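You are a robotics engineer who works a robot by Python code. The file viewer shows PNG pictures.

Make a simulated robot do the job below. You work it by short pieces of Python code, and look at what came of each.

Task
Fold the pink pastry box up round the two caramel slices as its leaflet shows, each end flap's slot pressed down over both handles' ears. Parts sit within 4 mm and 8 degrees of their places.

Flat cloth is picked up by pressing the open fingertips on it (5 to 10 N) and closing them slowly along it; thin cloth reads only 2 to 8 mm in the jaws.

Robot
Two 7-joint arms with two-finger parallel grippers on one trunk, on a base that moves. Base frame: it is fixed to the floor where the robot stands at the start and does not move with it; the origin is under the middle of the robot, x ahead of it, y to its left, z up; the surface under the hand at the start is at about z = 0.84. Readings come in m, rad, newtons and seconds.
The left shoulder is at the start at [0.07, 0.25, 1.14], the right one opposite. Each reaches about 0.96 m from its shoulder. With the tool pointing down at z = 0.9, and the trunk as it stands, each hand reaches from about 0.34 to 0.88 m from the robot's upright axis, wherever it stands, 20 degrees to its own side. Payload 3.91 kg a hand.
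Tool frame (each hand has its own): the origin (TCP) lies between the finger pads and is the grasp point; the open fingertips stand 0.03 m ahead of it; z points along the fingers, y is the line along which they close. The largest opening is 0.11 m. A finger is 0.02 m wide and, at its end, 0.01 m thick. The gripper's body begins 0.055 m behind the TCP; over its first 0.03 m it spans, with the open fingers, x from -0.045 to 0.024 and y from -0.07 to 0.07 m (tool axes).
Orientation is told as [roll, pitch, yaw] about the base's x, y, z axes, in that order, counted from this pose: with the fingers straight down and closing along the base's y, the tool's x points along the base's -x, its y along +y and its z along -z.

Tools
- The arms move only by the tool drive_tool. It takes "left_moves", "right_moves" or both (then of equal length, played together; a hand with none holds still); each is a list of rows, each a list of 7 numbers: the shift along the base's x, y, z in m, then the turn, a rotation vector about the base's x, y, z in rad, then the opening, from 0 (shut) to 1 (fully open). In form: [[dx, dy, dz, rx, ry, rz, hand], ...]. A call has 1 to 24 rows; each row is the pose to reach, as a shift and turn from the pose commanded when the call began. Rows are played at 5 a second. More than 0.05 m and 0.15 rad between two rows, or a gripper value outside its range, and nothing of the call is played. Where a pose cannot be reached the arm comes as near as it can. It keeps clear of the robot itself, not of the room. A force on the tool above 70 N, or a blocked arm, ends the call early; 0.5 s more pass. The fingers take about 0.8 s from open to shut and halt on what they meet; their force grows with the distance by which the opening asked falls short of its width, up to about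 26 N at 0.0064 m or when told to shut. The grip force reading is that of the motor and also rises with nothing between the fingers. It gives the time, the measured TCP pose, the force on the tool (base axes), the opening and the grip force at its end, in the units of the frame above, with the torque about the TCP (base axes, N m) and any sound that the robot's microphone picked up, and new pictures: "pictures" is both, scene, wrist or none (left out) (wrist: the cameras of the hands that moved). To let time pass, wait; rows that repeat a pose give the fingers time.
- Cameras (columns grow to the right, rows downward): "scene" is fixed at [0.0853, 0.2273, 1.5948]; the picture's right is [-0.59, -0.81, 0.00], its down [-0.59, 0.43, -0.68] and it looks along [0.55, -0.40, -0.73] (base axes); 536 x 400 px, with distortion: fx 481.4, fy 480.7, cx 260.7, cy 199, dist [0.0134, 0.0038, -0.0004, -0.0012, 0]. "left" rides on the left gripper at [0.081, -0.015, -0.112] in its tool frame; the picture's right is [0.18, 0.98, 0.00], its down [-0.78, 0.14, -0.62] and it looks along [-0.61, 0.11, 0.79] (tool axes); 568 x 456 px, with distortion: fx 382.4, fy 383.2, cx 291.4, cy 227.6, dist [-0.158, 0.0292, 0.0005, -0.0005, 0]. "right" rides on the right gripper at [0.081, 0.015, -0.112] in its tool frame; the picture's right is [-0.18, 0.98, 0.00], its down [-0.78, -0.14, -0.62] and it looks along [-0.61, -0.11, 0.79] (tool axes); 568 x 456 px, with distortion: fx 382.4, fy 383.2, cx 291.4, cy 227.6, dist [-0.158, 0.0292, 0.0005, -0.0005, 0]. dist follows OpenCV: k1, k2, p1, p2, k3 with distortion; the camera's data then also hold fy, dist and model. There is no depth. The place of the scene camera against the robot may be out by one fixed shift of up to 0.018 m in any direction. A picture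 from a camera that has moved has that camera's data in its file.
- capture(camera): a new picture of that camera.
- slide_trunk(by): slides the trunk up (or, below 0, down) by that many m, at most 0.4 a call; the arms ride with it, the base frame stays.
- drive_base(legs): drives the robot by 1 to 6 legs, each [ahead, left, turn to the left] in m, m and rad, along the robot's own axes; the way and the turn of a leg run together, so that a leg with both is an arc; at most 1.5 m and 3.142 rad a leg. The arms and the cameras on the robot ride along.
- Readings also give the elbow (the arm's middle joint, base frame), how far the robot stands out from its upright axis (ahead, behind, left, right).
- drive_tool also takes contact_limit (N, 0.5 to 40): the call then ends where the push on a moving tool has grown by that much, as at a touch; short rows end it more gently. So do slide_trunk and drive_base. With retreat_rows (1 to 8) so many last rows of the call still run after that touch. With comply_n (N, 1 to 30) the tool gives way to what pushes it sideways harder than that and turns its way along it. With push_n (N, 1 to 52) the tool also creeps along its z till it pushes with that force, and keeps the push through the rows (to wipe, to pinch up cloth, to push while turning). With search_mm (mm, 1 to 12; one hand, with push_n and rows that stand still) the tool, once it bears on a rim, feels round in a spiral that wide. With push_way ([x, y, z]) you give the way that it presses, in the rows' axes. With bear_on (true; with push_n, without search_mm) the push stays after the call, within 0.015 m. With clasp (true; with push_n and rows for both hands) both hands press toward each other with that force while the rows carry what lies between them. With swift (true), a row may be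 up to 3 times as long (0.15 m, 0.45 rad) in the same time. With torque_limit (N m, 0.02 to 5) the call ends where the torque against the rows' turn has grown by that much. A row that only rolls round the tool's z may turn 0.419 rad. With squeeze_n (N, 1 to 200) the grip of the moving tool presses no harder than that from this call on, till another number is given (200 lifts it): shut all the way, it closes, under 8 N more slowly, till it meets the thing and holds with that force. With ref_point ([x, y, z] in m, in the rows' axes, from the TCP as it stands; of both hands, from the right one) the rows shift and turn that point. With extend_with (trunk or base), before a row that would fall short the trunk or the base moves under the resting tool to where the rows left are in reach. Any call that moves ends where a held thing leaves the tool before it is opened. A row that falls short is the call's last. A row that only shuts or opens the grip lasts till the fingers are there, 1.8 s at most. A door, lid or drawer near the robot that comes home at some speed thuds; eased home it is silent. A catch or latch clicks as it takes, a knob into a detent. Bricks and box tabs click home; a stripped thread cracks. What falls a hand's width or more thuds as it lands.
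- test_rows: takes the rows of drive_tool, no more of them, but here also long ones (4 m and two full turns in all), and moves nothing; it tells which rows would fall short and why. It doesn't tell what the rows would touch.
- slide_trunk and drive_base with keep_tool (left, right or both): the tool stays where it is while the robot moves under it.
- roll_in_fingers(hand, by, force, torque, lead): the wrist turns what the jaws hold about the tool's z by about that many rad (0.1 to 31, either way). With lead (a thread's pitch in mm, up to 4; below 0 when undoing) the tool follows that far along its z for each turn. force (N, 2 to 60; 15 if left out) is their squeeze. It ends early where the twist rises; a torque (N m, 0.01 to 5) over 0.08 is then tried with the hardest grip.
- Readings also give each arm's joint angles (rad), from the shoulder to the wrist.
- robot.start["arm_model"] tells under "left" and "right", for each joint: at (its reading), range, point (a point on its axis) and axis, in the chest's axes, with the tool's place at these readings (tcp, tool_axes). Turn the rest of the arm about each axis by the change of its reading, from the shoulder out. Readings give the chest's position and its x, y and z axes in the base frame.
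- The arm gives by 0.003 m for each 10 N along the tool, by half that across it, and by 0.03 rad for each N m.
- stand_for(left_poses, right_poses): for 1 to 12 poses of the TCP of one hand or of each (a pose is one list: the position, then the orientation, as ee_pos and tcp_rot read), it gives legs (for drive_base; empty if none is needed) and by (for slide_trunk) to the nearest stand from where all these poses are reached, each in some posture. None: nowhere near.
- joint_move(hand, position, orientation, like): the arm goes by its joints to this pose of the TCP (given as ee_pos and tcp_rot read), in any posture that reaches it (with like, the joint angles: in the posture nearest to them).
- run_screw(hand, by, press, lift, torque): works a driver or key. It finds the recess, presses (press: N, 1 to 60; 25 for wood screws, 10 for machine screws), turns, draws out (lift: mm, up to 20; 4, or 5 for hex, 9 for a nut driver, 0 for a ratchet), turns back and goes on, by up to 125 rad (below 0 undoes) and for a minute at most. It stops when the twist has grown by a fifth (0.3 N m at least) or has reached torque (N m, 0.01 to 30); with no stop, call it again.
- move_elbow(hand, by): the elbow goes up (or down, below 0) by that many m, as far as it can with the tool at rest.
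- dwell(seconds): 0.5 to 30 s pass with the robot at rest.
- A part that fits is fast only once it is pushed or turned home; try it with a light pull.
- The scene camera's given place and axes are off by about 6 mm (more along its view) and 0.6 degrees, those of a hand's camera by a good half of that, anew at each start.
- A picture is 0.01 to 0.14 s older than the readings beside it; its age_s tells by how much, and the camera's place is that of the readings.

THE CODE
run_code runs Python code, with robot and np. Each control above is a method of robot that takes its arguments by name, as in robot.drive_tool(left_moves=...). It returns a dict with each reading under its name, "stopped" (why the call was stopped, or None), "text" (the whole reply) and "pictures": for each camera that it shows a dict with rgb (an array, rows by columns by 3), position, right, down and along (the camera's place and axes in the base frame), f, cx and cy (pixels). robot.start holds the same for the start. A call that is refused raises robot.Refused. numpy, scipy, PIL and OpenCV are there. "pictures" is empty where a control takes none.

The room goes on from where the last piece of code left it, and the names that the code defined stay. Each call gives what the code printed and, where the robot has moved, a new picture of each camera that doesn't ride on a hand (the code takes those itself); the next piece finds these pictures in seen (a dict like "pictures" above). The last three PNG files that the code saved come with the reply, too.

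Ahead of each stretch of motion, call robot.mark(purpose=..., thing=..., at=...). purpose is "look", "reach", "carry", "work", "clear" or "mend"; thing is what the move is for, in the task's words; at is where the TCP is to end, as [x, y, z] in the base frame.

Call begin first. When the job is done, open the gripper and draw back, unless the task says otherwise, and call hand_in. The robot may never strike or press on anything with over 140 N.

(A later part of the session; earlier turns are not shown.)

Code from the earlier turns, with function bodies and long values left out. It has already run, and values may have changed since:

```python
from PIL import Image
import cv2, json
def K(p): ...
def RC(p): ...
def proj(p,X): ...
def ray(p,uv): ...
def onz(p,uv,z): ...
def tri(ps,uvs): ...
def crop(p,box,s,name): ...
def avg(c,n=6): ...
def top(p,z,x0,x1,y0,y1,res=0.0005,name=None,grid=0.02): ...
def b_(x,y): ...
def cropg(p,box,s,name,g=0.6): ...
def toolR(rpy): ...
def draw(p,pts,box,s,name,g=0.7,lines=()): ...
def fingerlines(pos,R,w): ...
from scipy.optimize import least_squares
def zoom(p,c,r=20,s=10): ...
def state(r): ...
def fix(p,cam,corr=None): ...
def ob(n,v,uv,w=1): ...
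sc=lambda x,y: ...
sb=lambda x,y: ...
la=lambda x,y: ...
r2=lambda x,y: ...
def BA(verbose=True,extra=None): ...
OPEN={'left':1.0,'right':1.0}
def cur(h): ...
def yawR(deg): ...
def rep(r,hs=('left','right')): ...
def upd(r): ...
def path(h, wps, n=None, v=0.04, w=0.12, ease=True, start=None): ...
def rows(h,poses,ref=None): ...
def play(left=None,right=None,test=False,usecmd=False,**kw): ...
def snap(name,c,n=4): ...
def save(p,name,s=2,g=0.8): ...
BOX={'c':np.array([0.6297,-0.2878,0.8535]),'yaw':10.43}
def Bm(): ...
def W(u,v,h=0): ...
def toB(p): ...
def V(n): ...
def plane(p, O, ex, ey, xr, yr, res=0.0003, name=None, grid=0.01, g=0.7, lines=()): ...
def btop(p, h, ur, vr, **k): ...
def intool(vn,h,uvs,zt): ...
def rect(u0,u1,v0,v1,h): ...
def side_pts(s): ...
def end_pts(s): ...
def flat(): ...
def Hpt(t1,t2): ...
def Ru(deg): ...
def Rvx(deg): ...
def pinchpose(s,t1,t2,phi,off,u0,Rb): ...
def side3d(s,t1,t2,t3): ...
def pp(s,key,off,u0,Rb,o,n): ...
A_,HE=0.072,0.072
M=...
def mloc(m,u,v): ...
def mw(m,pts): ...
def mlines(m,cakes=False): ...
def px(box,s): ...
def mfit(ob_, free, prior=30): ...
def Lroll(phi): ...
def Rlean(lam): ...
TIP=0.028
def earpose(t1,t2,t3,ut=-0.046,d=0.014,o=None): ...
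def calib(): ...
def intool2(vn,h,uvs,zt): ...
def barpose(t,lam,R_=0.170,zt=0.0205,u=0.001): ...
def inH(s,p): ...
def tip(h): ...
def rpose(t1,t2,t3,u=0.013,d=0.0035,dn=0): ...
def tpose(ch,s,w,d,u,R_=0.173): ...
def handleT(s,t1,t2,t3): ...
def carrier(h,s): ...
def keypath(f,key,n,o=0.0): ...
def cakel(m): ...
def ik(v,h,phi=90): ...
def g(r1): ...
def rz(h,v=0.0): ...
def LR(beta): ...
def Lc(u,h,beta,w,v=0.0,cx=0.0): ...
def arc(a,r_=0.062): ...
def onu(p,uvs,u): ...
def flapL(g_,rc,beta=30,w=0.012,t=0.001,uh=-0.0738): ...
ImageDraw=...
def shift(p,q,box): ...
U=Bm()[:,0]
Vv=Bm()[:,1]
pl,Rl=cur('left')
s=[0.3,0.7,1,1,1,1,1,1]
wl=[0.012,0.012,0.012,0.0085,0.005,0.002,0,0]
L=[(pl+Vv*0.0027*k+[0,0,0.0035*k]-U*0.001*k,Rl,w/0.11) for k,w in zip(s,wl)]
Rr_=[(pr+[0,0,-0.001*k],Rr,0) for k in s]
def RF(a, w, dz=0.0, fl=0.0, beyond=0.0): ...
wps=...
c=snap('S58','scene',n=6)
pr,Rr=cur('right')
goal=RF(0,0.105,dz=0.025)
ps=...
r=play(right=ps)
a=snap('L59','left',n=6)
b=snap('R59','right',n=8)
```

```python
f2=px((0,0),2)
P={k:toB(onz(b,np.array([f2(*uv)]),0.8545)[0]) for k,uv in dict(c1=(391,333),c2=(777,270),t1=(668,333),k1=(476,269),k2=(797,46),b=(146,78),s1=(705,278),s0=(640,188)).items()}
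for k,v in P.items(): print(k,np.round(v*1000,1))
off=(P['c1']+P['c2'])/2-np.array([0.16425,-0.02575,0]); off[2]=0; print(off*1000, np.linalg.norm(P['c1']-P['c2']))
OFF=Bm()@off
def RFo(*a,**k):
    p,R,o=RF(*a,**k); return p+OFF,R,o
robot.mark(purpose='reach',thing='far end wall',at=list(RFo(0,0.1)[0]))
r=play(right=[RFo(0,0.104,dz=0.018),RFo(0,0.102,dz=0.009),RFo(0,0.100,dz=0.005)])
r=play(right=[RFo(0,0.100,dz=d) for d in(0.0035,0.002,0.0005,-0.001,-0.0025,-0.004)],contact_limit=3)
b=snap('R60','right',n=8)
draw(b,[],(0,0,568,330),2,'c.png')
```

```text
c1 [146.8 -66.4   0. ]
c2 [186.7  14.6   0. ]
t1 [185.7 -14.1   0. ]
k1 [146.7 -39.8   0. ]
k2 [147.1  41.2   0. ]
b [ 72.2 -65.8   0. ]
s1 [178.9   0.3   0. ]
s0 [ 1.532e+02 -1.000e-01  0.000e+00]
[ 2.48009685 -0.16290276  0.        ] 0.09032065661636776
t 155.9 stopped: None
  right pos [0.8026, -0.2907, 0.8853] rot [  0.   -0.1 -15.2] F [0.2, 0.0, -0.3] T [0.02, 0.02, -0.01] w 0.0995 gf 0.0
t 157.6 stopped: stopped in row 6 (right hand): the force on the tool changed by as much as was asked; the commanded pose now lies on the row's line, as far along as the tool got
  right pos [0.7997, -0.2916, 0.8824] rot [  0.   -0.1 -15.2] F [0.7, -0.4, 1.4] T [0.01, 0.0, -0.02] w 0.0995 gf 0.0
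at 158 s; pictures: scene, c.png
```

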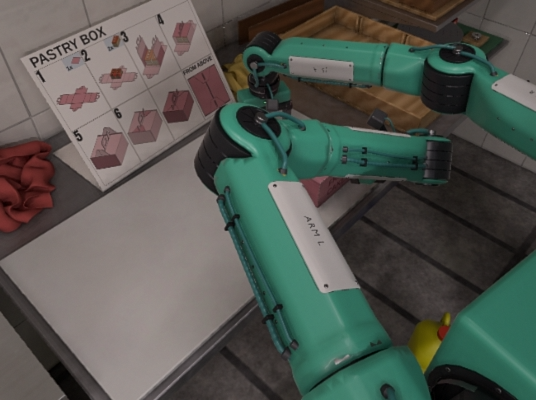

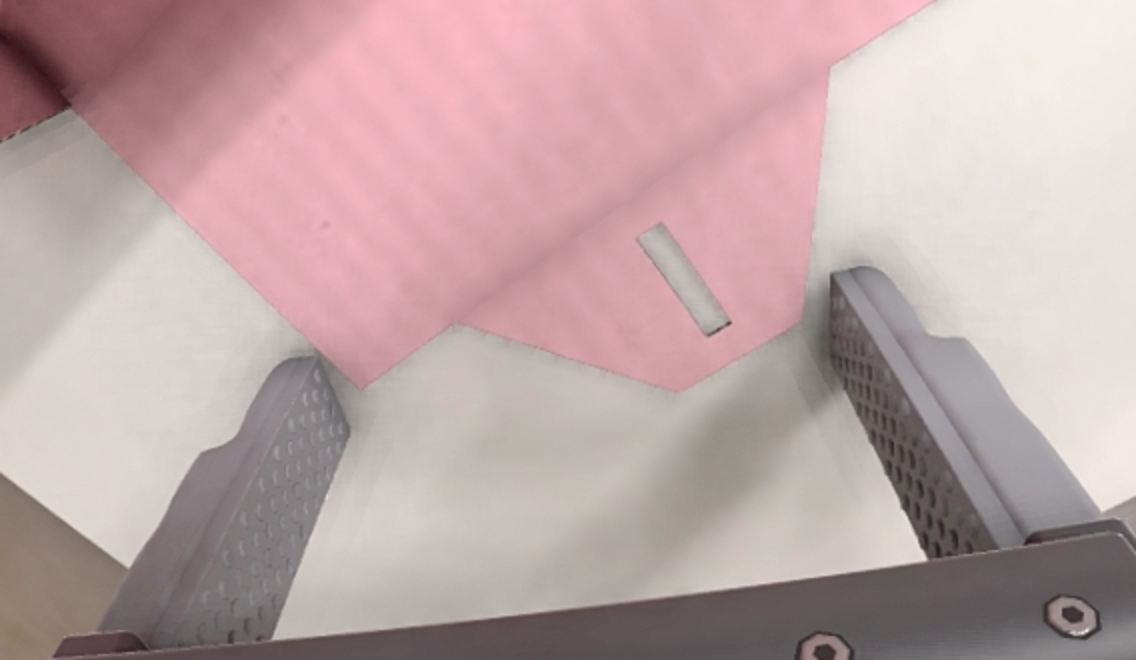

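```python
pr,Rr=cur('right'); yv=Rr[:,1]
robot.mark(purpose='reach',thing='far end wall',at=list(pr))
ps=[(pr-yv*0.001*k,Rr,w/0.11) for k,w in [(0.5,0.096),(1,0.0925),(1,0.089),(1,0.085),(1,0.085)]]
r=play(right=ps,push_n=3,squeeze_n=5); rep(r,['left'])
b=snap('R61','right',n=8)
draw(b,[],(0,0,568,330),2,'c.png')
```

```text
t 158.8 stopped: None
  right pos [0.8008, -0.2938, 0.8824] rot [  0.   -0.1 -15.2] F [0.8, -0.5, 2.6] T [0.0, -0.06, 0.06] w 0.0931 gf 4.9
t 158.8 stopped: None
  left pos [0.5634, -0.3105, 0.9484] rot [   0.3   60.3 -169.1] F [-1.3, 0.9, 2.0] T [0.03, -0.08, 0.05] w 0.002 gf 14.0
at 159 s; pictures: scene, c.png
```

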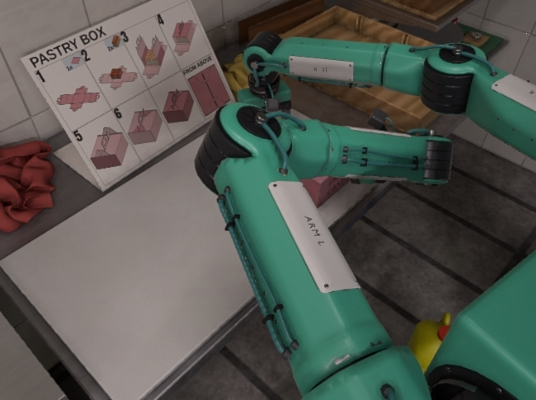

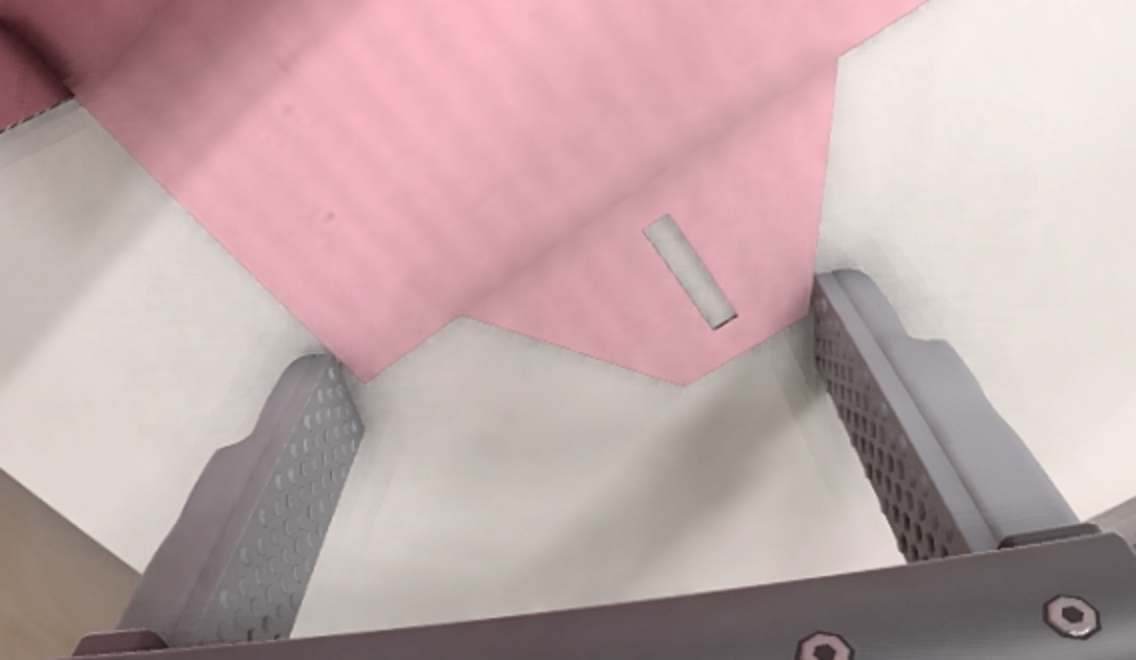

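```python
pr,Rr=cur('right')
UC=0.0728
cL=np.array([0.010,0.0465,TIP-0.001]); cR=np.array([0.010,-0.0465,TIP-0.001])
q1=toB(pr+Rr@cR); q2=toB(pr+Rr@cL); print(q1*1000,q2*1000)
h0=(q1[2]+q2[2])/2
def rotc(q,a):
    a_=np.radians(a); r_=q[0]-UC
    return np.array([UC+r_*np.cos(a_),q[1],h0+r_*np.sin(a_)])
def RG(a,w,dz=0):
    c1,c2=rotc(q1,a),rotc(q2,a)
    y=(c2-c1)/np.linalg.norm(c2-c1); z=np.array([0,0,-1.]); z=z-y*(z@y); z/=np.linalg.norm(z)
    R=Bm()@np.c_[np.cross(y,z),y,z]
    return W(*(c1+c2)/2)-R@((cL+cR)/2)+[0,0,dz],R,w/0.11
robot.mark(purpose='work',thing='far end wall',at=list(RG(40,0.085)[0]))
ps=[RG(a_,0.085,dz=0.0006) for a_ in(1,3,6,10,15,20,25,30,34,38,40)]
r=play(right=ps); rep(r,['left'])
a=snap('L62','left',n=6); b=snap('R62','right',n=8)
draw(b,[],(0,0,568,330),2,'c.png')
draw(a,[],(50,0,500,320),3,'a.png')
```

```text
[136.81523602 -65.02835199   0.88005401] [177.77166912  18.46757957   0.88005401]
t 160.2 stopped: stopped in row 6 (right hand): the held thing left the tool; the commanded pose is now the measured one
  right pos [0.7982, -0.2949, 0.8959] rot [  4.4   0.4 -14.9] F [-0.4, 0.2, 0.1] T [0.01, 0.01, -0.05] w 0.0853 gf 0.1
t 160.2 stopped: stopped in row 6 (right hand): the held thing left the tool; the commanded pose is now the measured one
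  left pos [0.5634, -0.3104, 0.9489] rot [   0.6   60.3 -169. ] F [-0.6, 0.3, 1.4] T [0.01, -0.01, 0.04] w 0.002 gf 14.0
at 160 s; pictures: scene, c.png, a.png
```

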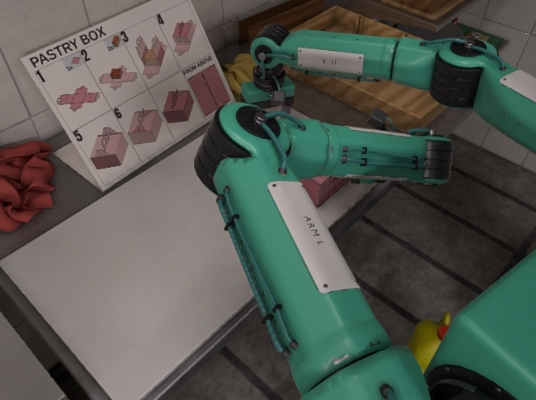

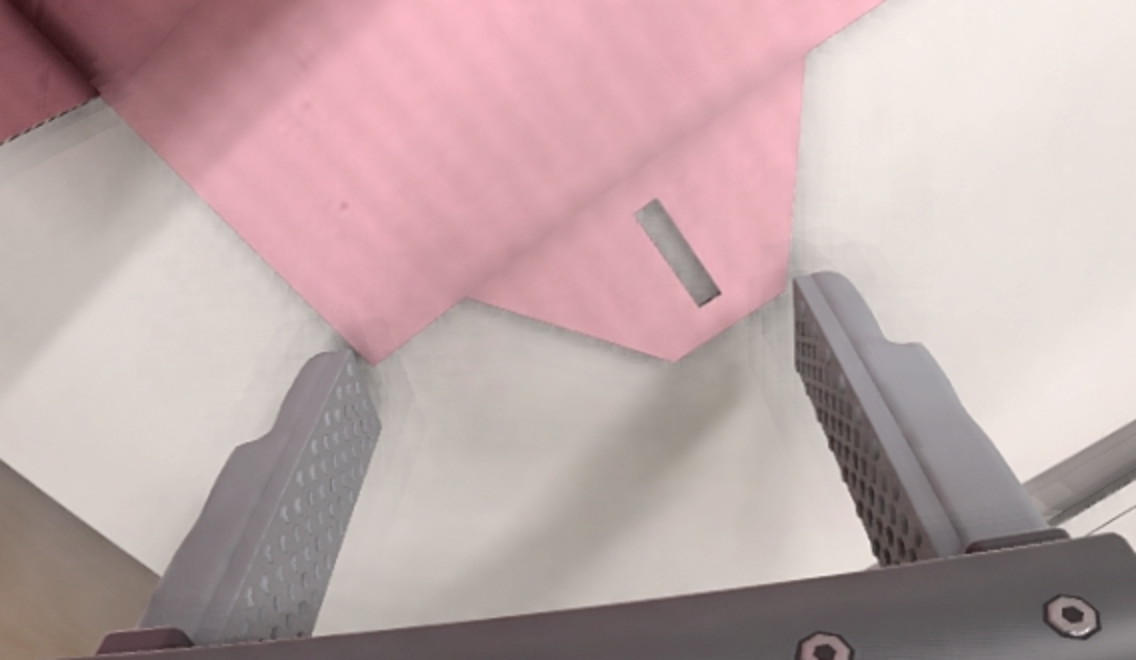

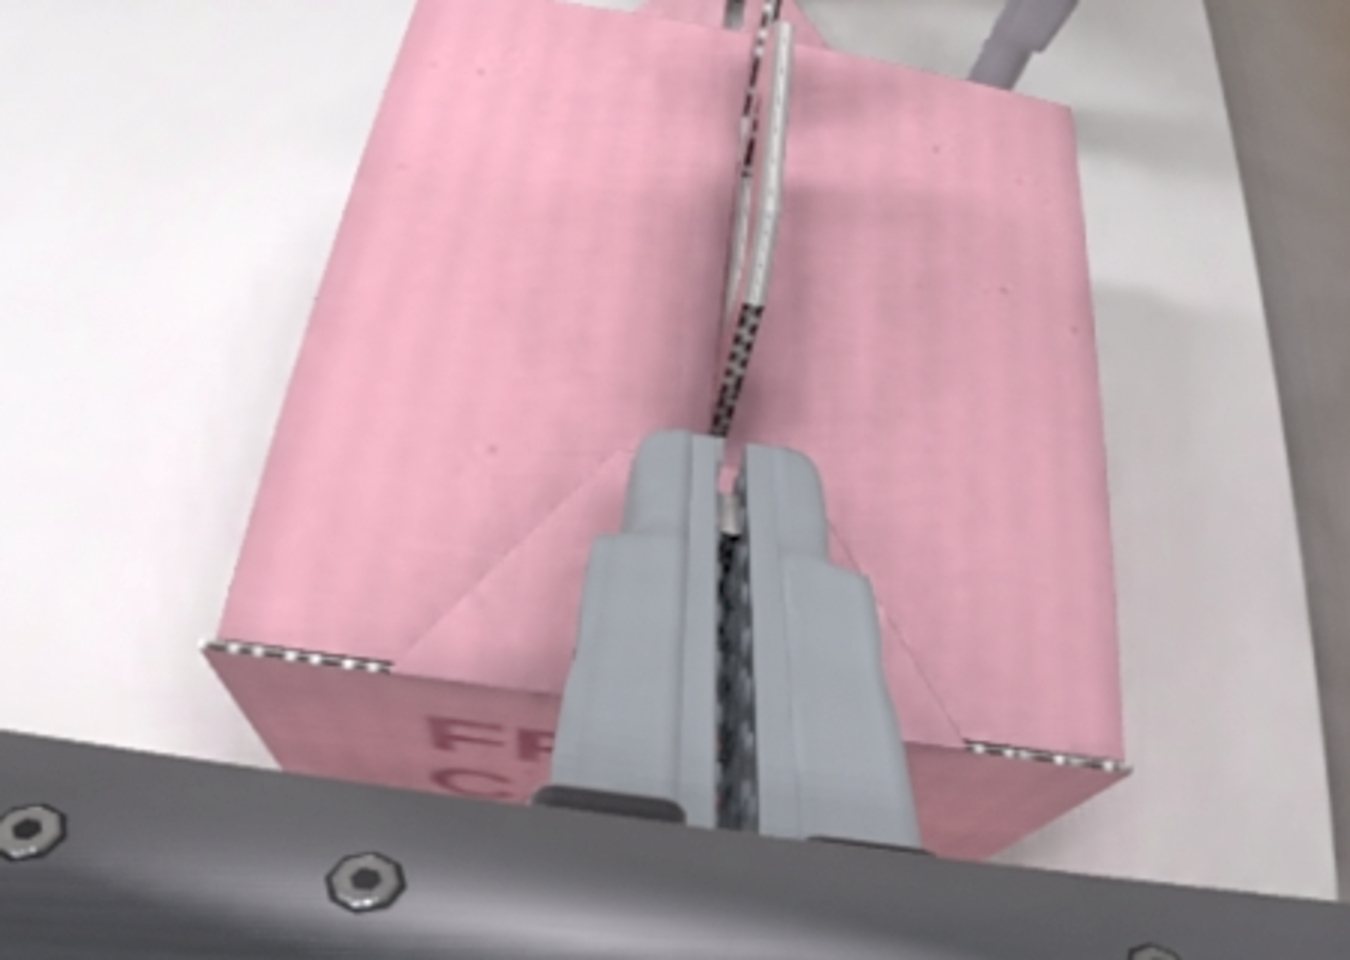

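```python
b61=V('R61')
# blank dims on the far side from the flat picture
for nm,pts in (('R61',dict(c1=(366,384),c2=(812,314),t1=(686,387),k1=(463,317),k2=(839,56),b=(76,96),s1=(726,323),s0=(656,222))),):
    P={k:toB(onz(V(nm),np.array([f2(*uv)]),0.8545)[0]) for k,uv in pts.items()}
    print({k:np.round(v[:2]*1000,1) for k,v in P.items()})
obs=dict(c1=(376,364),c2=(787,291),t1=(676,362),k1=(466,298),k2=(806,52),b=(101,94),s1=(710,301),s0=(646,207))
def farpt(q,a1,a2,du,dv):
    r_=q[0]-P['b'][0]; a1,a2=np.radians([a1,a1+a2]); rw=min(r_,P['c1'][0]-P['b'][0]); rf=r_-rw
    return W(P['b'][0]+du+rw*np.cos(a1)+rf*np.cos(a2),q[1]+dv,rw*np.sin(a1)+rf*np.sin(a2))
def res(x): return np.concatenate([proj(b,[farpt(P[k],x[0],x[1],x[2]/1000,x[3]/1000)])[0]-f2(*uv) for k,uv in obs.items()]+[x[2:]*0.3])
s=least_squares(res,[3,0,0,0]); print(s.x,np.round(s.fun,1))
for k in P: print(k,np.round(toB(farpt(P[k],s.x[0],s.x[1],s.x[2]/1000,s.x[3]/1000))*1000,1))
pr,Rr=cur('right'); print(toB(pr+Rr@np.array([0.01,0.0427,TIP]))*1000,toB(pr+Rr@np.array([0.01,-0.0427,TIP]))*1000)
draw(b,[],(150,80,430,230),5,'c.png')
```

```text
{'c1': array([145.7, -66.4]), 'c2': array([185.6,  15. ]), 't1': array([185.4, -13.9]), 'k1': array([146.3, -40.2]), 'k2': array([145.7,  40.9]), 'b': array([ 71.2, -65.9]), 's1': array([177.5,   0.2]), 's0': array([152.4,   0.3])}
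[0.24256912 2.68637481 0.15691023 1.50029223] [-0.6  0.7  0.8 -0.3 -0.7  0.3  0.8  0.1 -0.4  0.2  0.3  0.2  0.2 -0.4
 -0.4 -0.7  0.   0.5]
c1 [145.8 -64.9   0.3]
c2 [185.7  16.5   2.4]
t1 [185.5 -12.4   2.3]
k1 [146.4 -38.7   0.3]
k2 [145.8  42.4   0.3]
b [ 71.4 -64.3   0. ]
s1 [177.6   1.7   1.9]
s0 [152.6   1.8   0.7]
[173.80304787  16.44165236  16.83821989] [136.6463384  -60.17026121  10.26907689]
at 160 s; pictures: c.png
```

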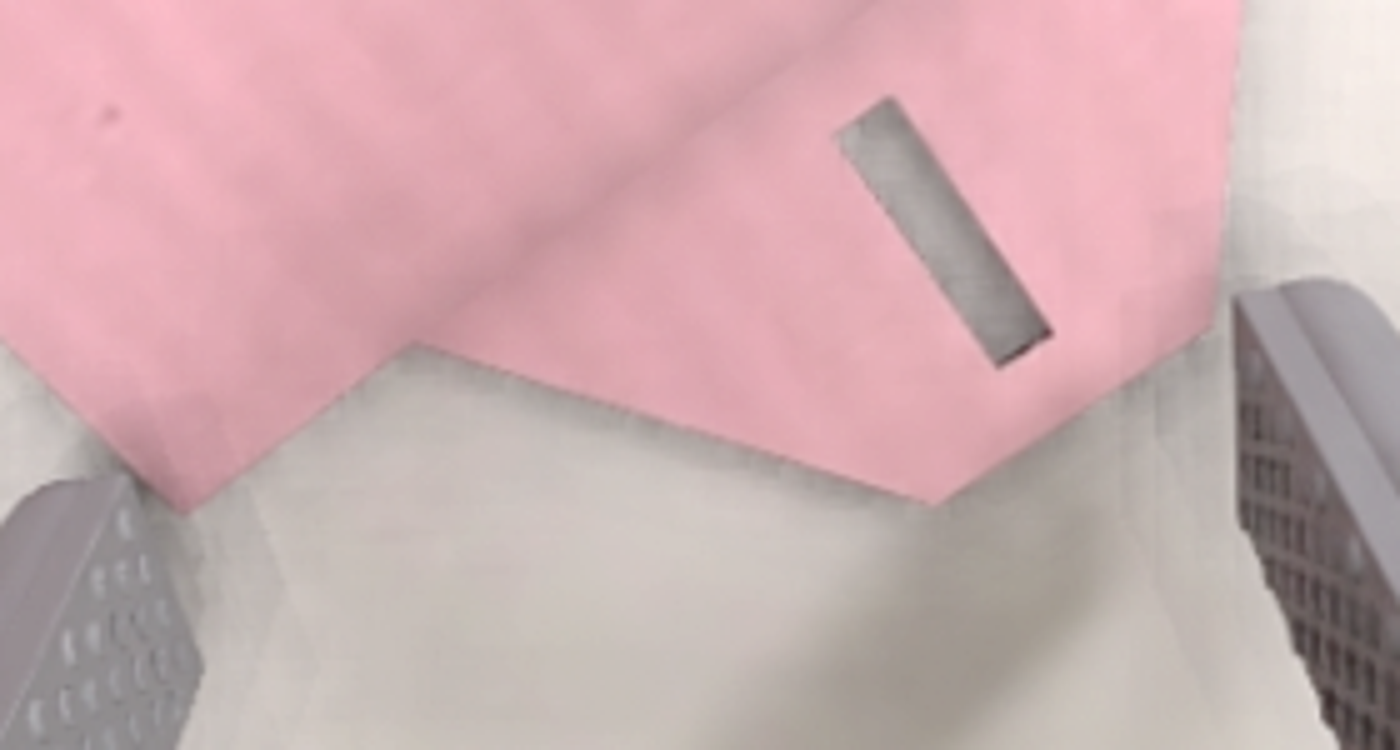

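```python
RP=Rvx(3)@yawR(BOX['yaw']-90)
def RPad(u,h,v=0.001,w=0.060,R=RP):   # far pad's tip edge at (u,v,h); h=0 is card top
    return W(u,v,h)-R@np.array([0,w/2,TIP]),R,w/0.11
robot.mark(purpose='mend',thing='far end wall',at=list(RPad(0.190,0)[0]))
pr,Rr=cur('right')
mid=(pr*0.5+RPad(0.192,0.018)[0]*0.5+[0,0,0.006],Rvx(1.5)@yawR(BOX['yaw']-55),0.075/0.11)
play(right=[mid,RPad(0.192,0.012),RPad(0.190,0.0)],test=True)
ps=path('right',[mid,RPad(0.192,0.014),RPad(0.191,0.004)],v=0.012,w=0.13)
print(len(ps))
r=play(right=ps,squeeze_n=15)
b=snap('R63','right',n=8)
draw(b,[W(0.1857,0.0165,0),W(0.1855,-0.0124,0),W(0.1458,-0.0649,0)],(0,0,568,330),2,'c.png')
```

```text
every row is in reach
12
t 163.5 stopped: None
  right pos [0.7902, -0.2665, 0.8883] rot [ -3.2  -0.1 -78.9] F [1.0, -0.2, 0.0] T [0.01, -0.01, -0.01] w 0.0608 gf 0.0
at 164 s; pictures: scene, c.png
```

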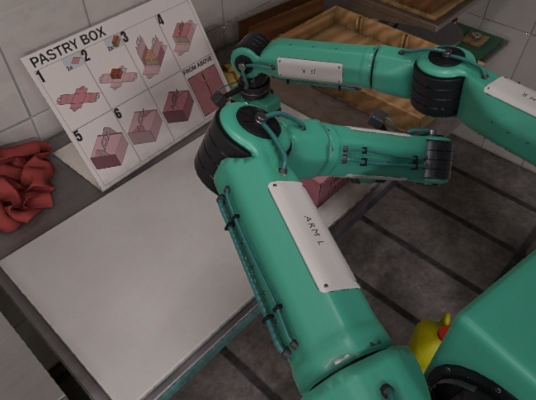

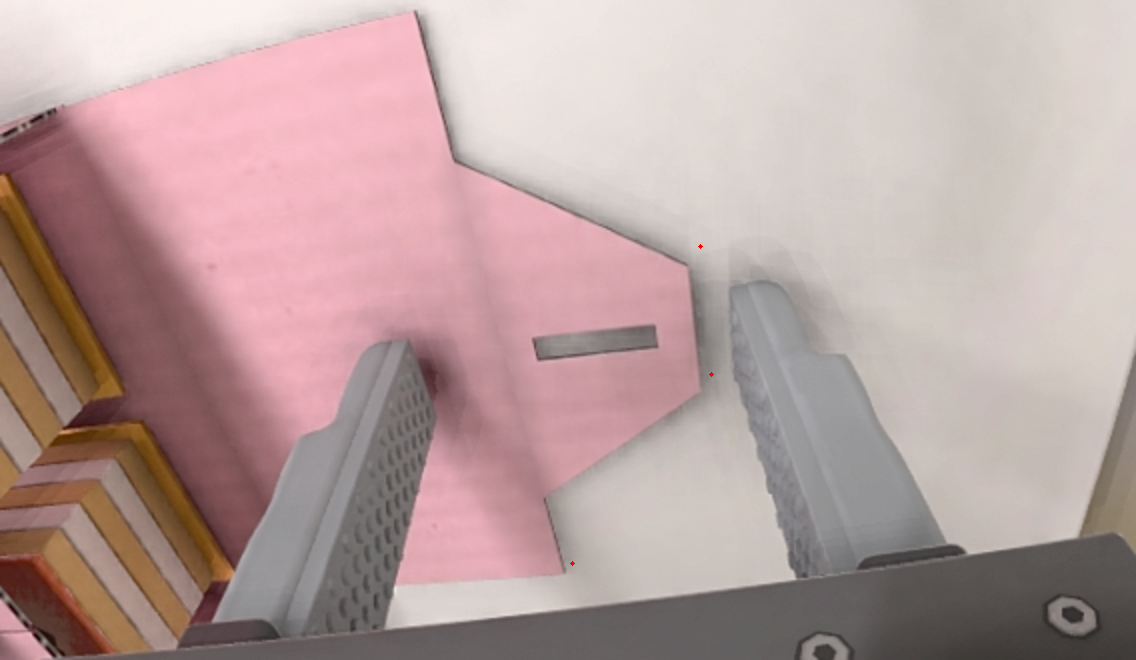

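```python
o63=dict(c1=(565,573),c2=(688,266),t1=(700,392),k1=(545,498),k2=(455,160),s1=(657,336),s0=(536,348))
for k in o63:
    X,e=tri([V('R62'),V('R63')],[f2(*obs[k]),f2(*o63[k])]); print(k,np.round(toB(X)*1000,1),e)
print(np.round(toB(onz(b,np.array([f2(416,12)]),0.8545+0.002)[0])*1000,1), np.round(toB(onz(b,np.array([f2(63,106)]),0.8545)[0])*1000,1))
pr,Rr=cur('right'); print(toB(pr+Rr@np.array([0,0.0304,TIP]))*1000)
draw(b,[],(0,0,200,330),4,'c.png',lines=mlines(dict(M,n1=90,n2=90),True)+[[W(u,v,0.0) for u,v in [(-.0535,s*.004),(.0535,s*.004),(.0535,s*.058),(-.0535,s*.058)]] for s in(1,-1)])
```

```text
c1 [144.5 -62.4   5.2] [array([-0.2,  1.1]), array([-0.6, -0.7])]
c2 [182.9  15.9   7.1] [array([-0.1,  0.2]), array([-0.1, -0.1])]
t1 [182.6 -11.4   7.6] [array([-0.1,  0.5]), array([-0.3, -0.3])]
k1 [144.8 -37.4   5.2] [array([-0.1,  0.4]), array([-0.2, -0.2])]
k2 [144.6  41.4   4.7] [array([-0.3,  0.8]), array([-0.6, -0.5])]
s1 [175.5   1.7   6.2] [array([-0.1,  0.2]), array([-0.1, -0.1])]
s0 [151.2   2.    5.4] [array([-0.1,  0.1]), array([-0. , -0.1])]
[144.   66.1   2. ] [70.9 66.6  0. ]
[189.78465296   1.17569876   4.14244149]
at 164 s; pictures: c.png
```

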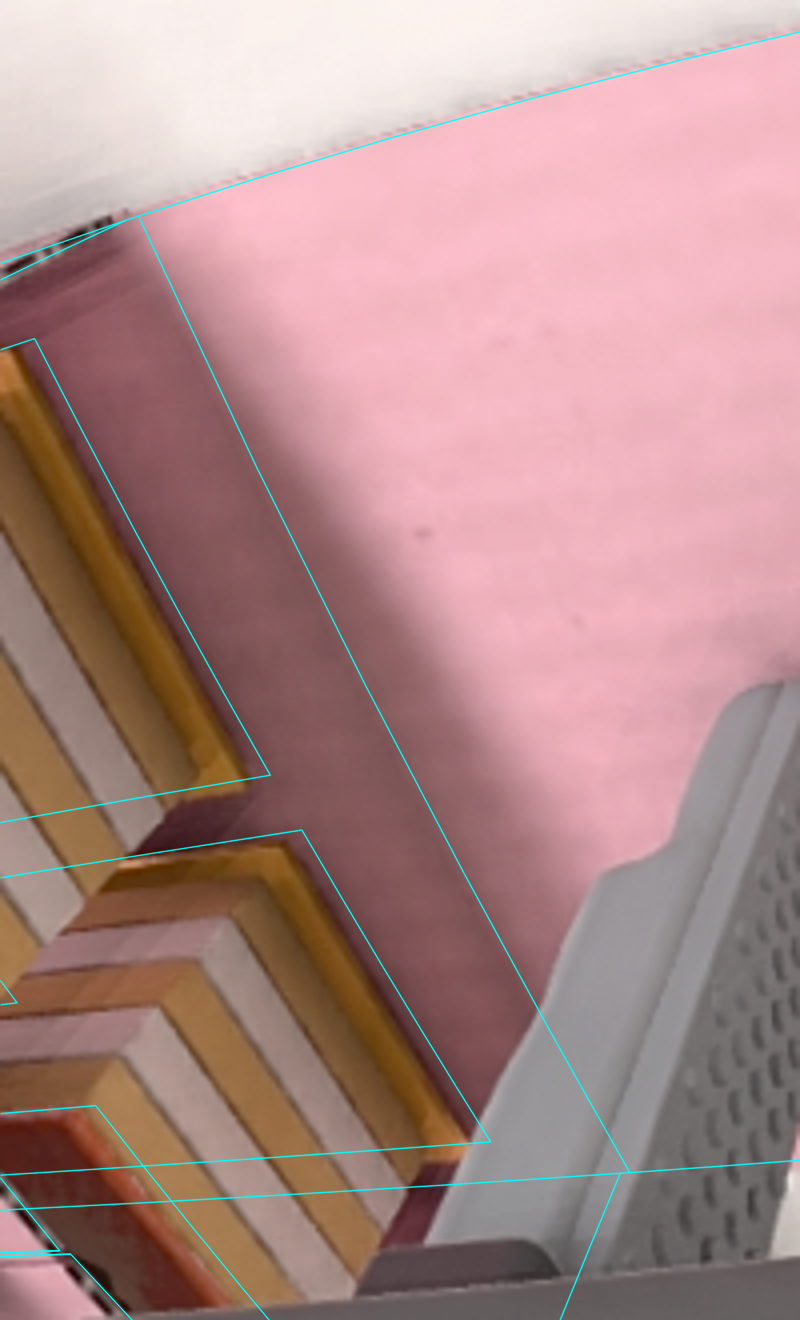

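```python
RP=Rvx(7)@yawR(BOX['yaw']-90)
def RPad(u,h,v=0.001,w=0.060):
    return W(u,v,h)-RP@np.array([0,w/2,TIP]),RP,w/0.11
ps=[RPad(0.188,0.002),RPad(0.1855,0.001),RPad(0.1835,0.001),RPad(0.182,0.001),RPad(0.1805,0.001),RPad(0.179,0.001)]
play(right=ps,test=True)
robot.mark(purpose='work',thing='far end wall',at=list(RPad(0.160,0.06)[0]))
r=play(right=ps,contact_limit=2.0); rep(r,['left'])
pr,Rr=cur('right'); print(toB(pr+Rr@np.array([0,0.0304,TIP]))*1000)
b=snap('R64','right',n=6)
draw(b,[],(0,0,568,330),2,'c.png')
```

```text
every row is in reach
t 164.8 stopped: stopped in row 4 (right hand): the force on the tool changed by as much as was asked; the commanded pose now lies on the row's line, as far along as the tool got
  right pos [0.789, -0.2667, 0.8866] rot [ -6.8  -0.1 -79.1] F [0.8, -0.1, 0.7] T [0.0, -0.03, 0.0] w 0.0608 gf 0.1
t 164.8 stopped: stopped in row 4 (right hand): the force on the tool changed by as much as was asked; the commanded pose now lies on the row's line, as far along as the tool got
  left pos [0.563, -0.3113, 0.9506] rot [   0.5   60.2 -169. ] F [-0.6, 0.9, 1.6] T [0.03, 0.0, 0.06] w 0.002 gf 14.3
[186.64414626   1.14919504   0.68896796]
at 165 s; pictures: scene, c.png
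```

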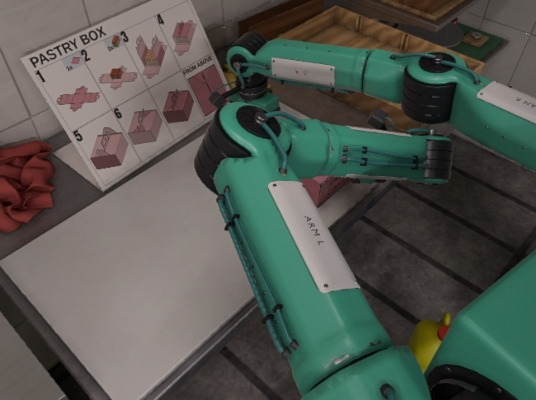

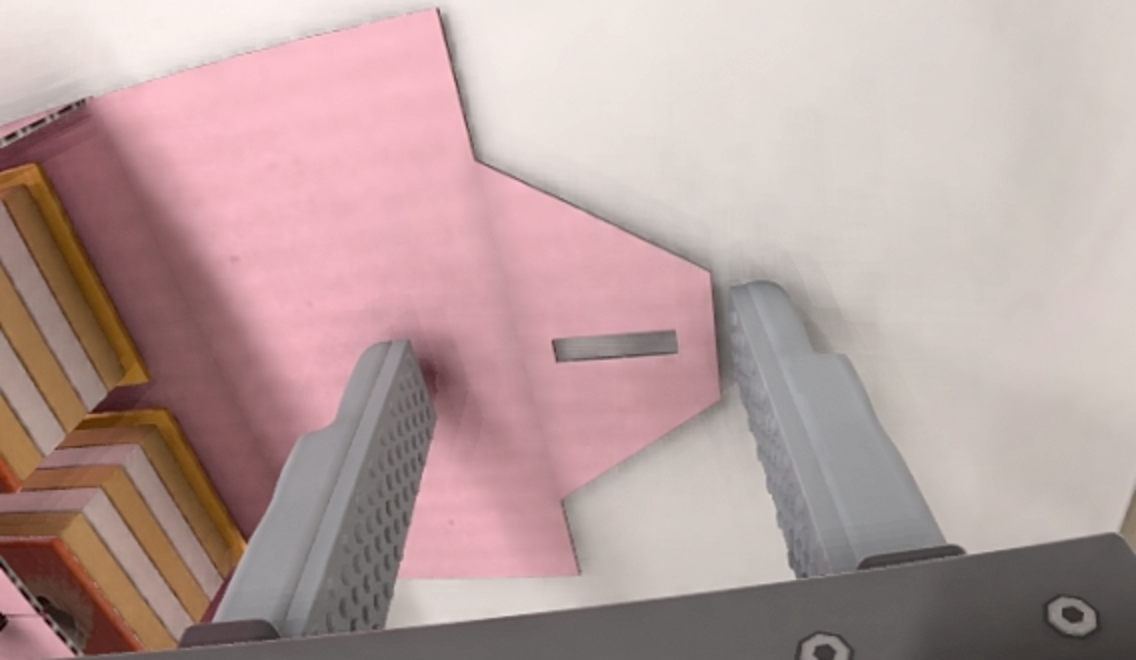

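```python
pr,Rr=cur('right'); U=Bm()[:,0]
def tiparc(a): return U*(0.1115*(np.cos(np.radians(a))-np.cos(np.radians(4))))+np.array([0,0,0.1115*(np.sin(np.radians(a))-np.sin(np.radians(4)))])
ps=[(pr+[0,0,0.001],Rr,OPEN['right'])]*3+[(pr+[0,0,0.001]+tiparc(a_),Rr,OPEN['right']) for a_ in(5,6.5,8.5,11,14,17,20)]
r=play(right=ps,push_n=3,push_way=list(-U)); rep(r,['left'])
pr,Rr=cur('right'); print(toB(pr+Rr@np.array([0,0.0304,TIP]))*1000)
b=snap('R65','right',n=6); a=snap('L65','left',n=4)
draw(b,[],(0,0,568,330),2,'c.png'); draw(a,[],(50,0,500,320),2,'a.png')
```

```text
t 167.3 stopped: None
  right pos [0.7761, -0.2696, 0.9182] rot [ -6.8  -0.1 -79.1] F [0.0, 0.3, -0.8] T [0.01, 0.01, 0.01] w 0.0608 gf 0.1
t 167.3 stopped: None
  left pos [0.5631, -0.3113, 0.9507] rot [   0.5   60.2 -169. ] F [-0.2, -0.8, 1.7] T [0.04, -0.04, 0.01] w 0.002 gf 13.9
[173.42818199   0.75134045  32.28896796]
at 167 s; pictures: scene, c.png, a.png
```

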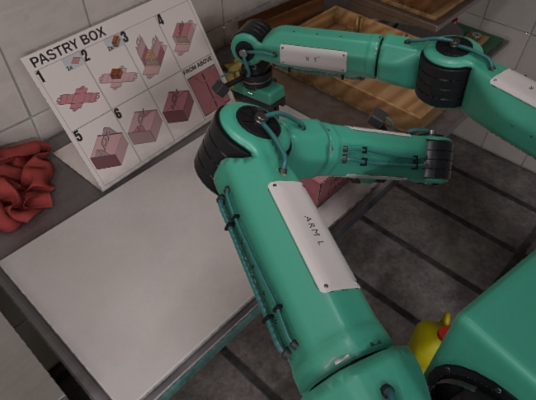

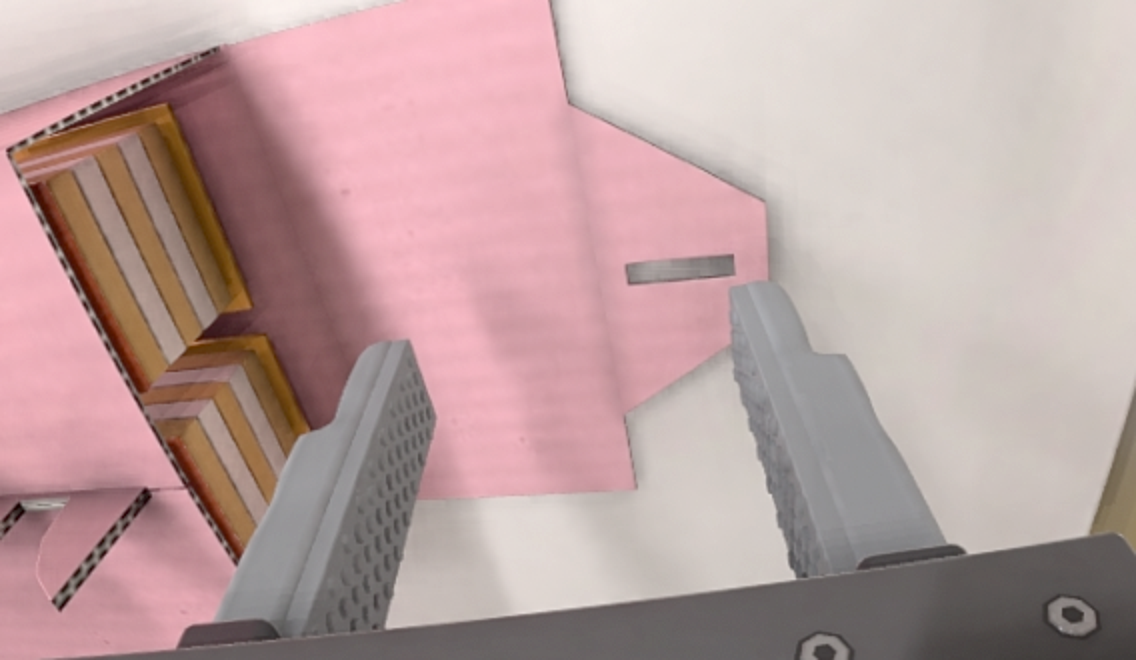

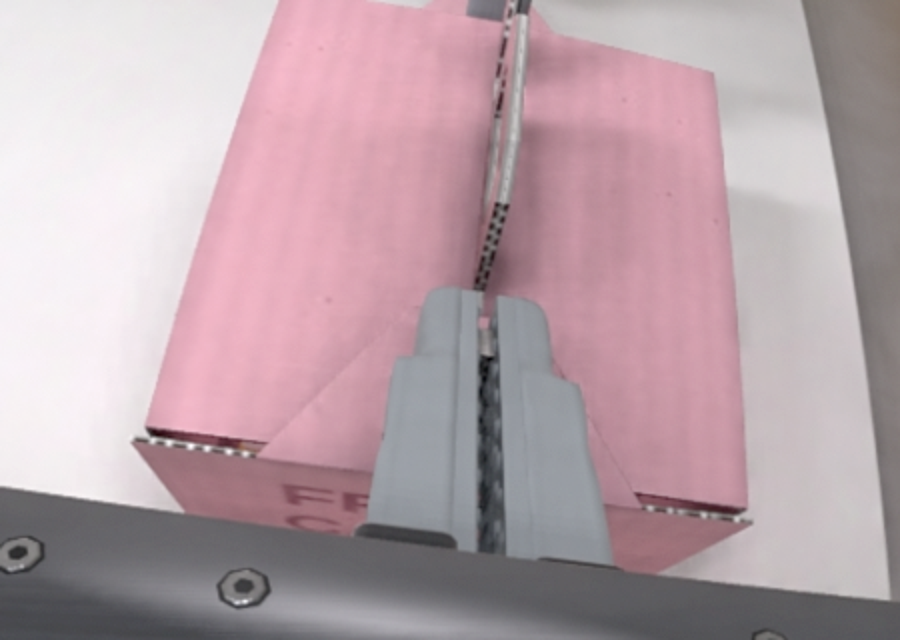

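```python
def farp(q,x):
    a1,a2=np.radians([x[0],x[0]+x[1]]); r_=q[0]/1000-0.072; rw=min(r_,0.0725); rf=r_-rw
    return W(0.072+x[2]/1000+rw*np.cos(a1)+rf*np.cos(a2),q[1]/1000+x[3]/1000,rw*np.sin(a1)+rf*np.sin(a2)+x[4]/1000)
Q=dict(c1=(144.5,-66),c3=(144.5,66),c2=(184,14.5),t1=(184,-14.5),k1=(144.5,-40),k2=(144.5,40),s1=(176.3,0),s0=(151.3,0),bl=(71,66.5))
def fitfar(p,ob,x0=(4,0,0,0,0)):
    def res(x): return np.concatenate([proj(p,[farp(Q[k],x)])[0]-f2(*uv) for k,uv in ob.items()]+[[x[1]*0.1,x[2]*0.3,x[3]*0.3,x[4]*0.6]])
    s=least_squares(res,x0); print(np.round(s.x,1),np.round(np.abs(s.fun).max(),1),'tip',np.round(toB(farp((184,0),s.x))*1000,1)); return s.x
fitfar(V('R63'),dict(o63,c3=(416,12),bl=(63,106)))
fitfar(V('R64'),dict(c1=(580,574),c2=(711,272),t1=(721,399),k1=(563,500),k2=(476,160),s1=(677,341),s0=(555,351),c3=(438,8),bl=(90,98)))
x=fitfar(V('R65'),dict(c1=(637,489),c2=(766,201),k1=(625,416),k2=(569,102),s1=(734,264),s0=(628,275),bl=(219,46)))
```

```text
[ 1.9  1.  -0.7  0.1 -0.6] 1.2 tip [1.832e+02 1.000e-01 3.800e+00]
[ 1.4  0.8  0.4  0.4 -0.3] 1.4 tip [184.3   0.4   2.9]
[0.9 1.4 0.  0.1 1.5] 1.0 tip [1.84e+02 1.00e-01 4.10e+00]
at 167 s; pictures: none, as the robot has not moved
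```

```python
robot.mark(purpose='mend',thing='far end wall',at=list(RPad(0.183,0.001)[0]))
ps=[RPad(0.178,0.028),RPad(0.186,0.017),RPad(0.189,0.007),RPad(0.188,0.002),RPad(0.186,0.001),RPad(0.1835,0.001)]
r=play(right=ps)
pr,Rr=cur('right'); print(toB(pr+Rr@np.array([0,0.0304,TIP]))*1000)
r=play(right=[(pr,Rr,OPEN['right'])]*5,push_n=4,push_way=list(-U)); rep(r,['left']); print(r.get('right_mean force'))
pr,Rr=cur('right'); print(toB(pr+Rr@np.array([0,0.0304,TIP]))*1000)
b=snap('R66','right',n=6)
draw(b,[],(0,0,568,330),2,'c.png'); draw(b,[],(310,110,430,230),7,'b.png')
```

```text
t 168.8 stopped: None
  right pos [0.7874, -0.2689, 0.8876] rot [ -7.2   0.1 -79.1] F [0.4, 0.3, -0.1] T [0.02, -0.02, 0.02] w 0.0608 gf 0.1
[184.46660168  -0.61238349   1.52841657]
t 170.2 stopped: None
  right pos [0.786, -0.2663, 0.888] rot [ -7.    0.1 -79.1] F [3.9, 1.1, 0.1] T [0.05, -0.14, 0.0] w 0.0615 gf 1.5
t 170.2 stopped: None
  left pos [0.5626, -0.3113, 0.9507] rot [   0.5   60.2 -169. ] F [-2.4, 0.2, 2.9] T [0.06, -0.05, -0.02] w 0.002 gf 13.0
[1.79, 0.0, -0.14]
[183.64883538   2.20602128   1.9818234 ]
at 170 s; pictures: scene, c.png, b.png
```

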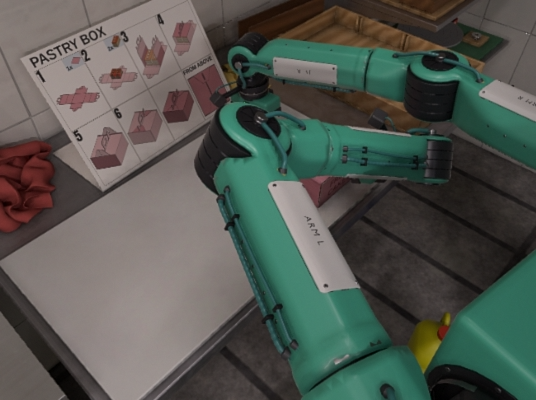

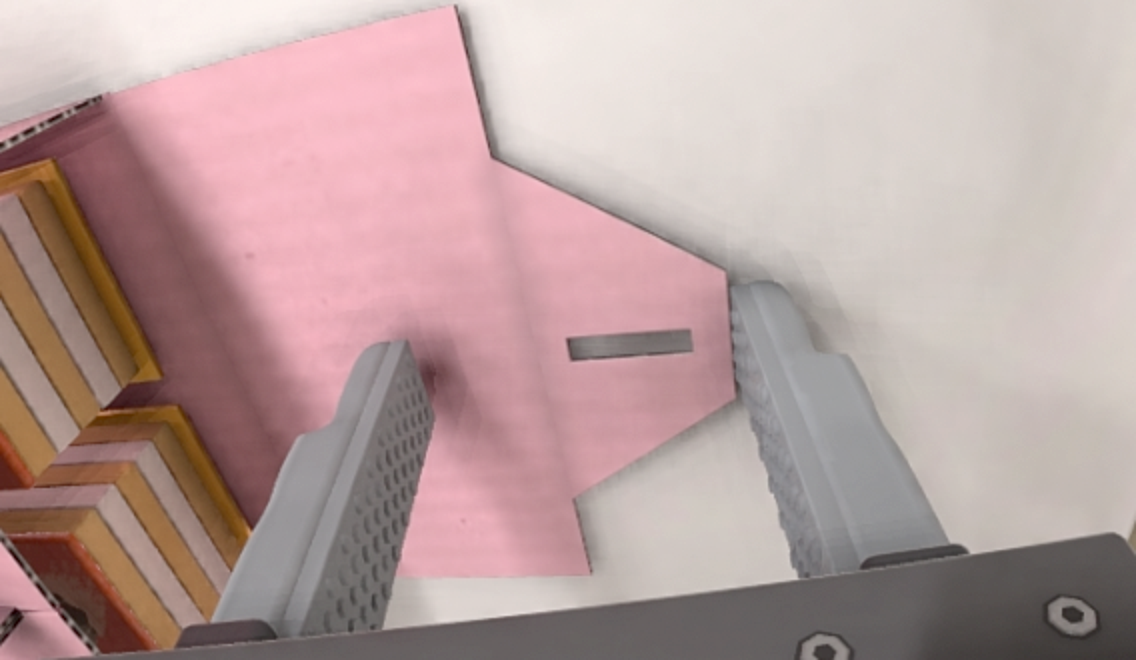

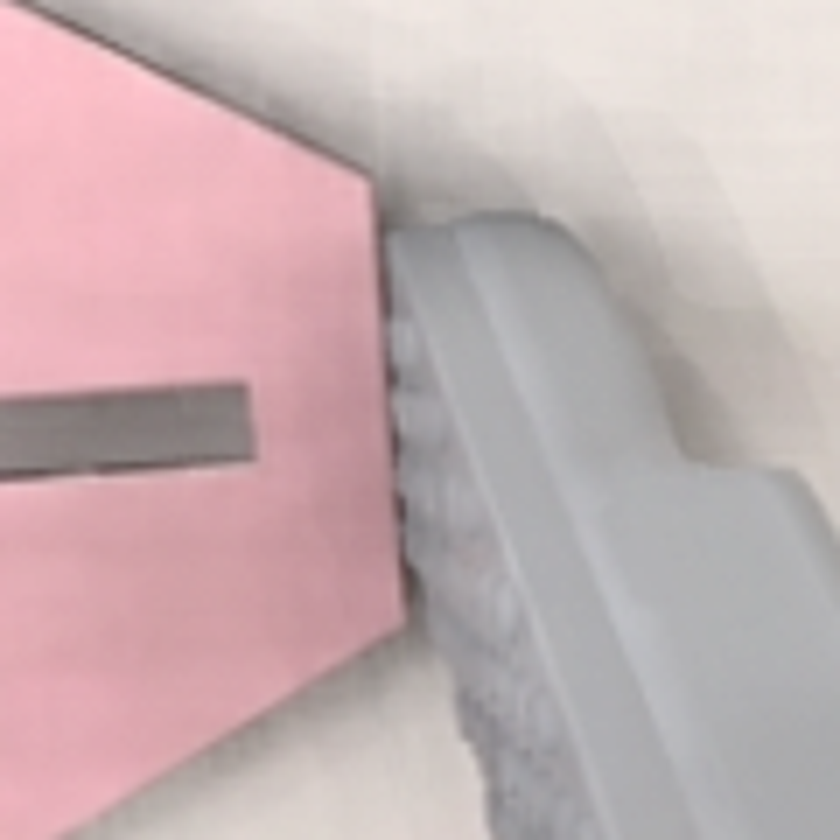

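```python
pr,Rr=cur('right')
robot.mark(purpose='work',thing='far end wall',at=list(pr+tiparc(22)))
def tiparc(a,a0=2): return U*(0.1115*(np.cos(np.radians(a))-np.cos(np.radians(a0))))+np.array([0,0,0.1115*(np.sin(np.radians(a))-np.sin(np.radians(a0)))])
ps=[(pr+tiparc(a_)-U*0.0005,Rr,OPEN['right']) for a_ in(2.5,3.5,5,7,9,11.5,14,16.5,19,21)]
r=play(right=ps,push_n=4,push_way=list(-U)); rep(r,['left'])
pr,Rr=cur('right'); print(toB(pr+Rr@np.array([0,0.0304,TIP]))*1000)
b=snap('R67','right',n=6); a=snap('L67','left',n=4)
draw(b,[],(0,0,568,330),2,'c.png'); draw(a,[],(50,0,500,320),2,'a.png')
```

```text
t 172.7 stopped: None
  right pos [0.7774, -0.2697, 0.9224] rot [ -7.2   0.1 -79.1] F [0.5, 0.5, 0.0] T [0.02, -0.03, -0.01] w 0.061 gf 0.1
t 172.7 stopped: None
  left pos [0.5627, -0.3114, 0.9508] rot [   0.5   60.2 -169. ] F [-1.5, -0.2, 2.0] T [0.0, 0.03, 0.05] w 0.002 gf 14.0
[174.49661911   0.50092133  36.32841657]
at 173 s; pictures: scene, c.png, a.png
```

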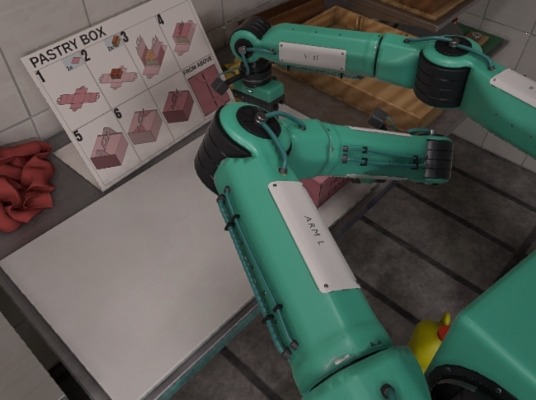

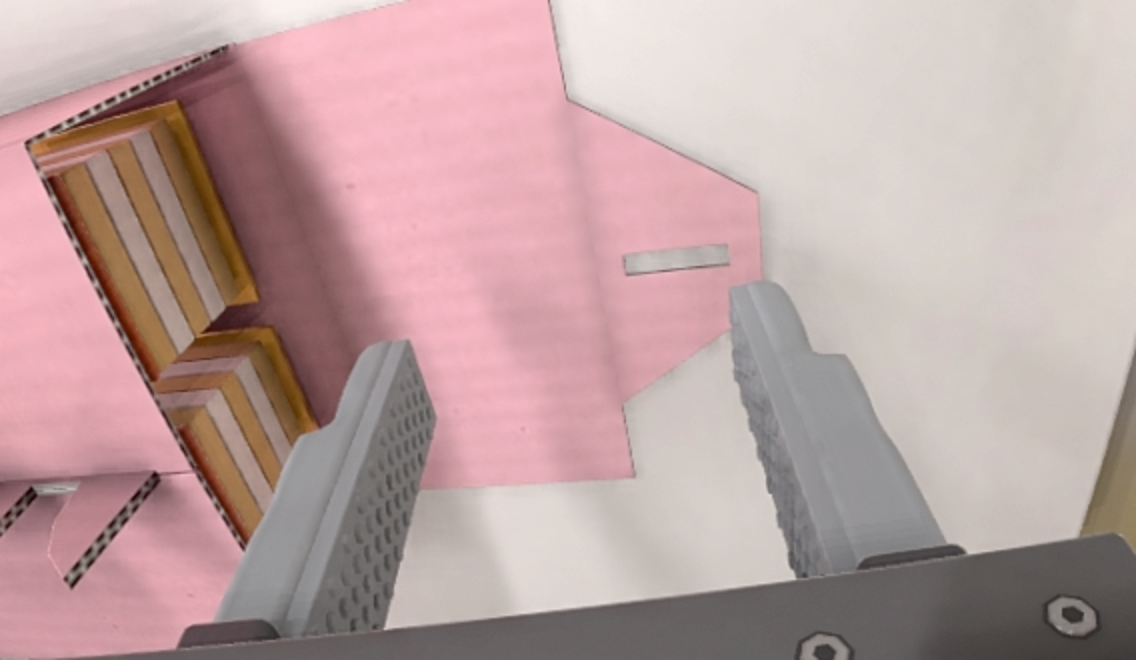

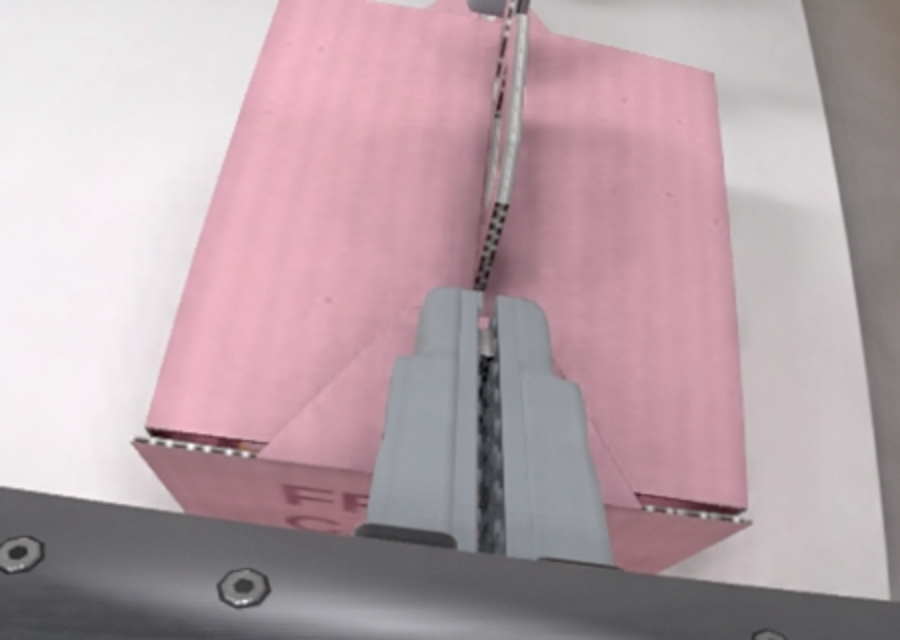

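```python
x=fitfar(V('R66'),dict(c1=(591,574),c2=(727,271),t1=(736,400),k1=(574,499),k2=(492,157),s1=(692,340),s0=(569,349),c3=(456,5),bl=(108,93)))
x=fitfar(V('R67'),dict(c1=(634,477),c2=(758,191),k1=(623,404),k2=(567,99),s1=(728,254),s0=(625,265),bl=(233,43)))
ims=[]
for nm in ['S16','S17','S18','S19','S21','S22','S23','S24','S25','S26','S27','S28']:
    im=draw(V(nm),[],(150,90,430,300),1,None); im=cv2.resize(im,None,fx=1.3,fy=1.3,interpolation=cv2.INTER_CUBIC); cv2.putText(im,nm,(5,20),0,0.6,(255,255,0),2); ims.append(im)
Image.fromarray(np.vstack([np.hstack(ims[i:i+4]) for i in range(0,12,4)])).save('a.png')
ims=[]
for nm in ['L13','L14','L15','L16','L17','L18','L19','L20','R16','R17','R18','R19','R20','R21','R22','R23']:
    p=V(nm); im=Image.fromarray(p['rgb'].astype(np.uint8)).resize((355,285)); 
    ImageDraw.Draw(im).text((5,5),nm,fill=(255,255,0)); ims.append(np.array(im))
Image.fromarray(np.vstack([np.hstack(ims[i:i+4]) for i in range(0,16,4)])).save('b.png')
```

```text
[ 2.4  1.  -0.6  0.9 -1.6] 0.9 tip [183.3   0.9   3.8]
[ 1.5 -1.4  0.1  0.8 -0.8] 0.8 tip [184.    0.8   1.2]
at 173 s; pictures: a.png, b.png
```

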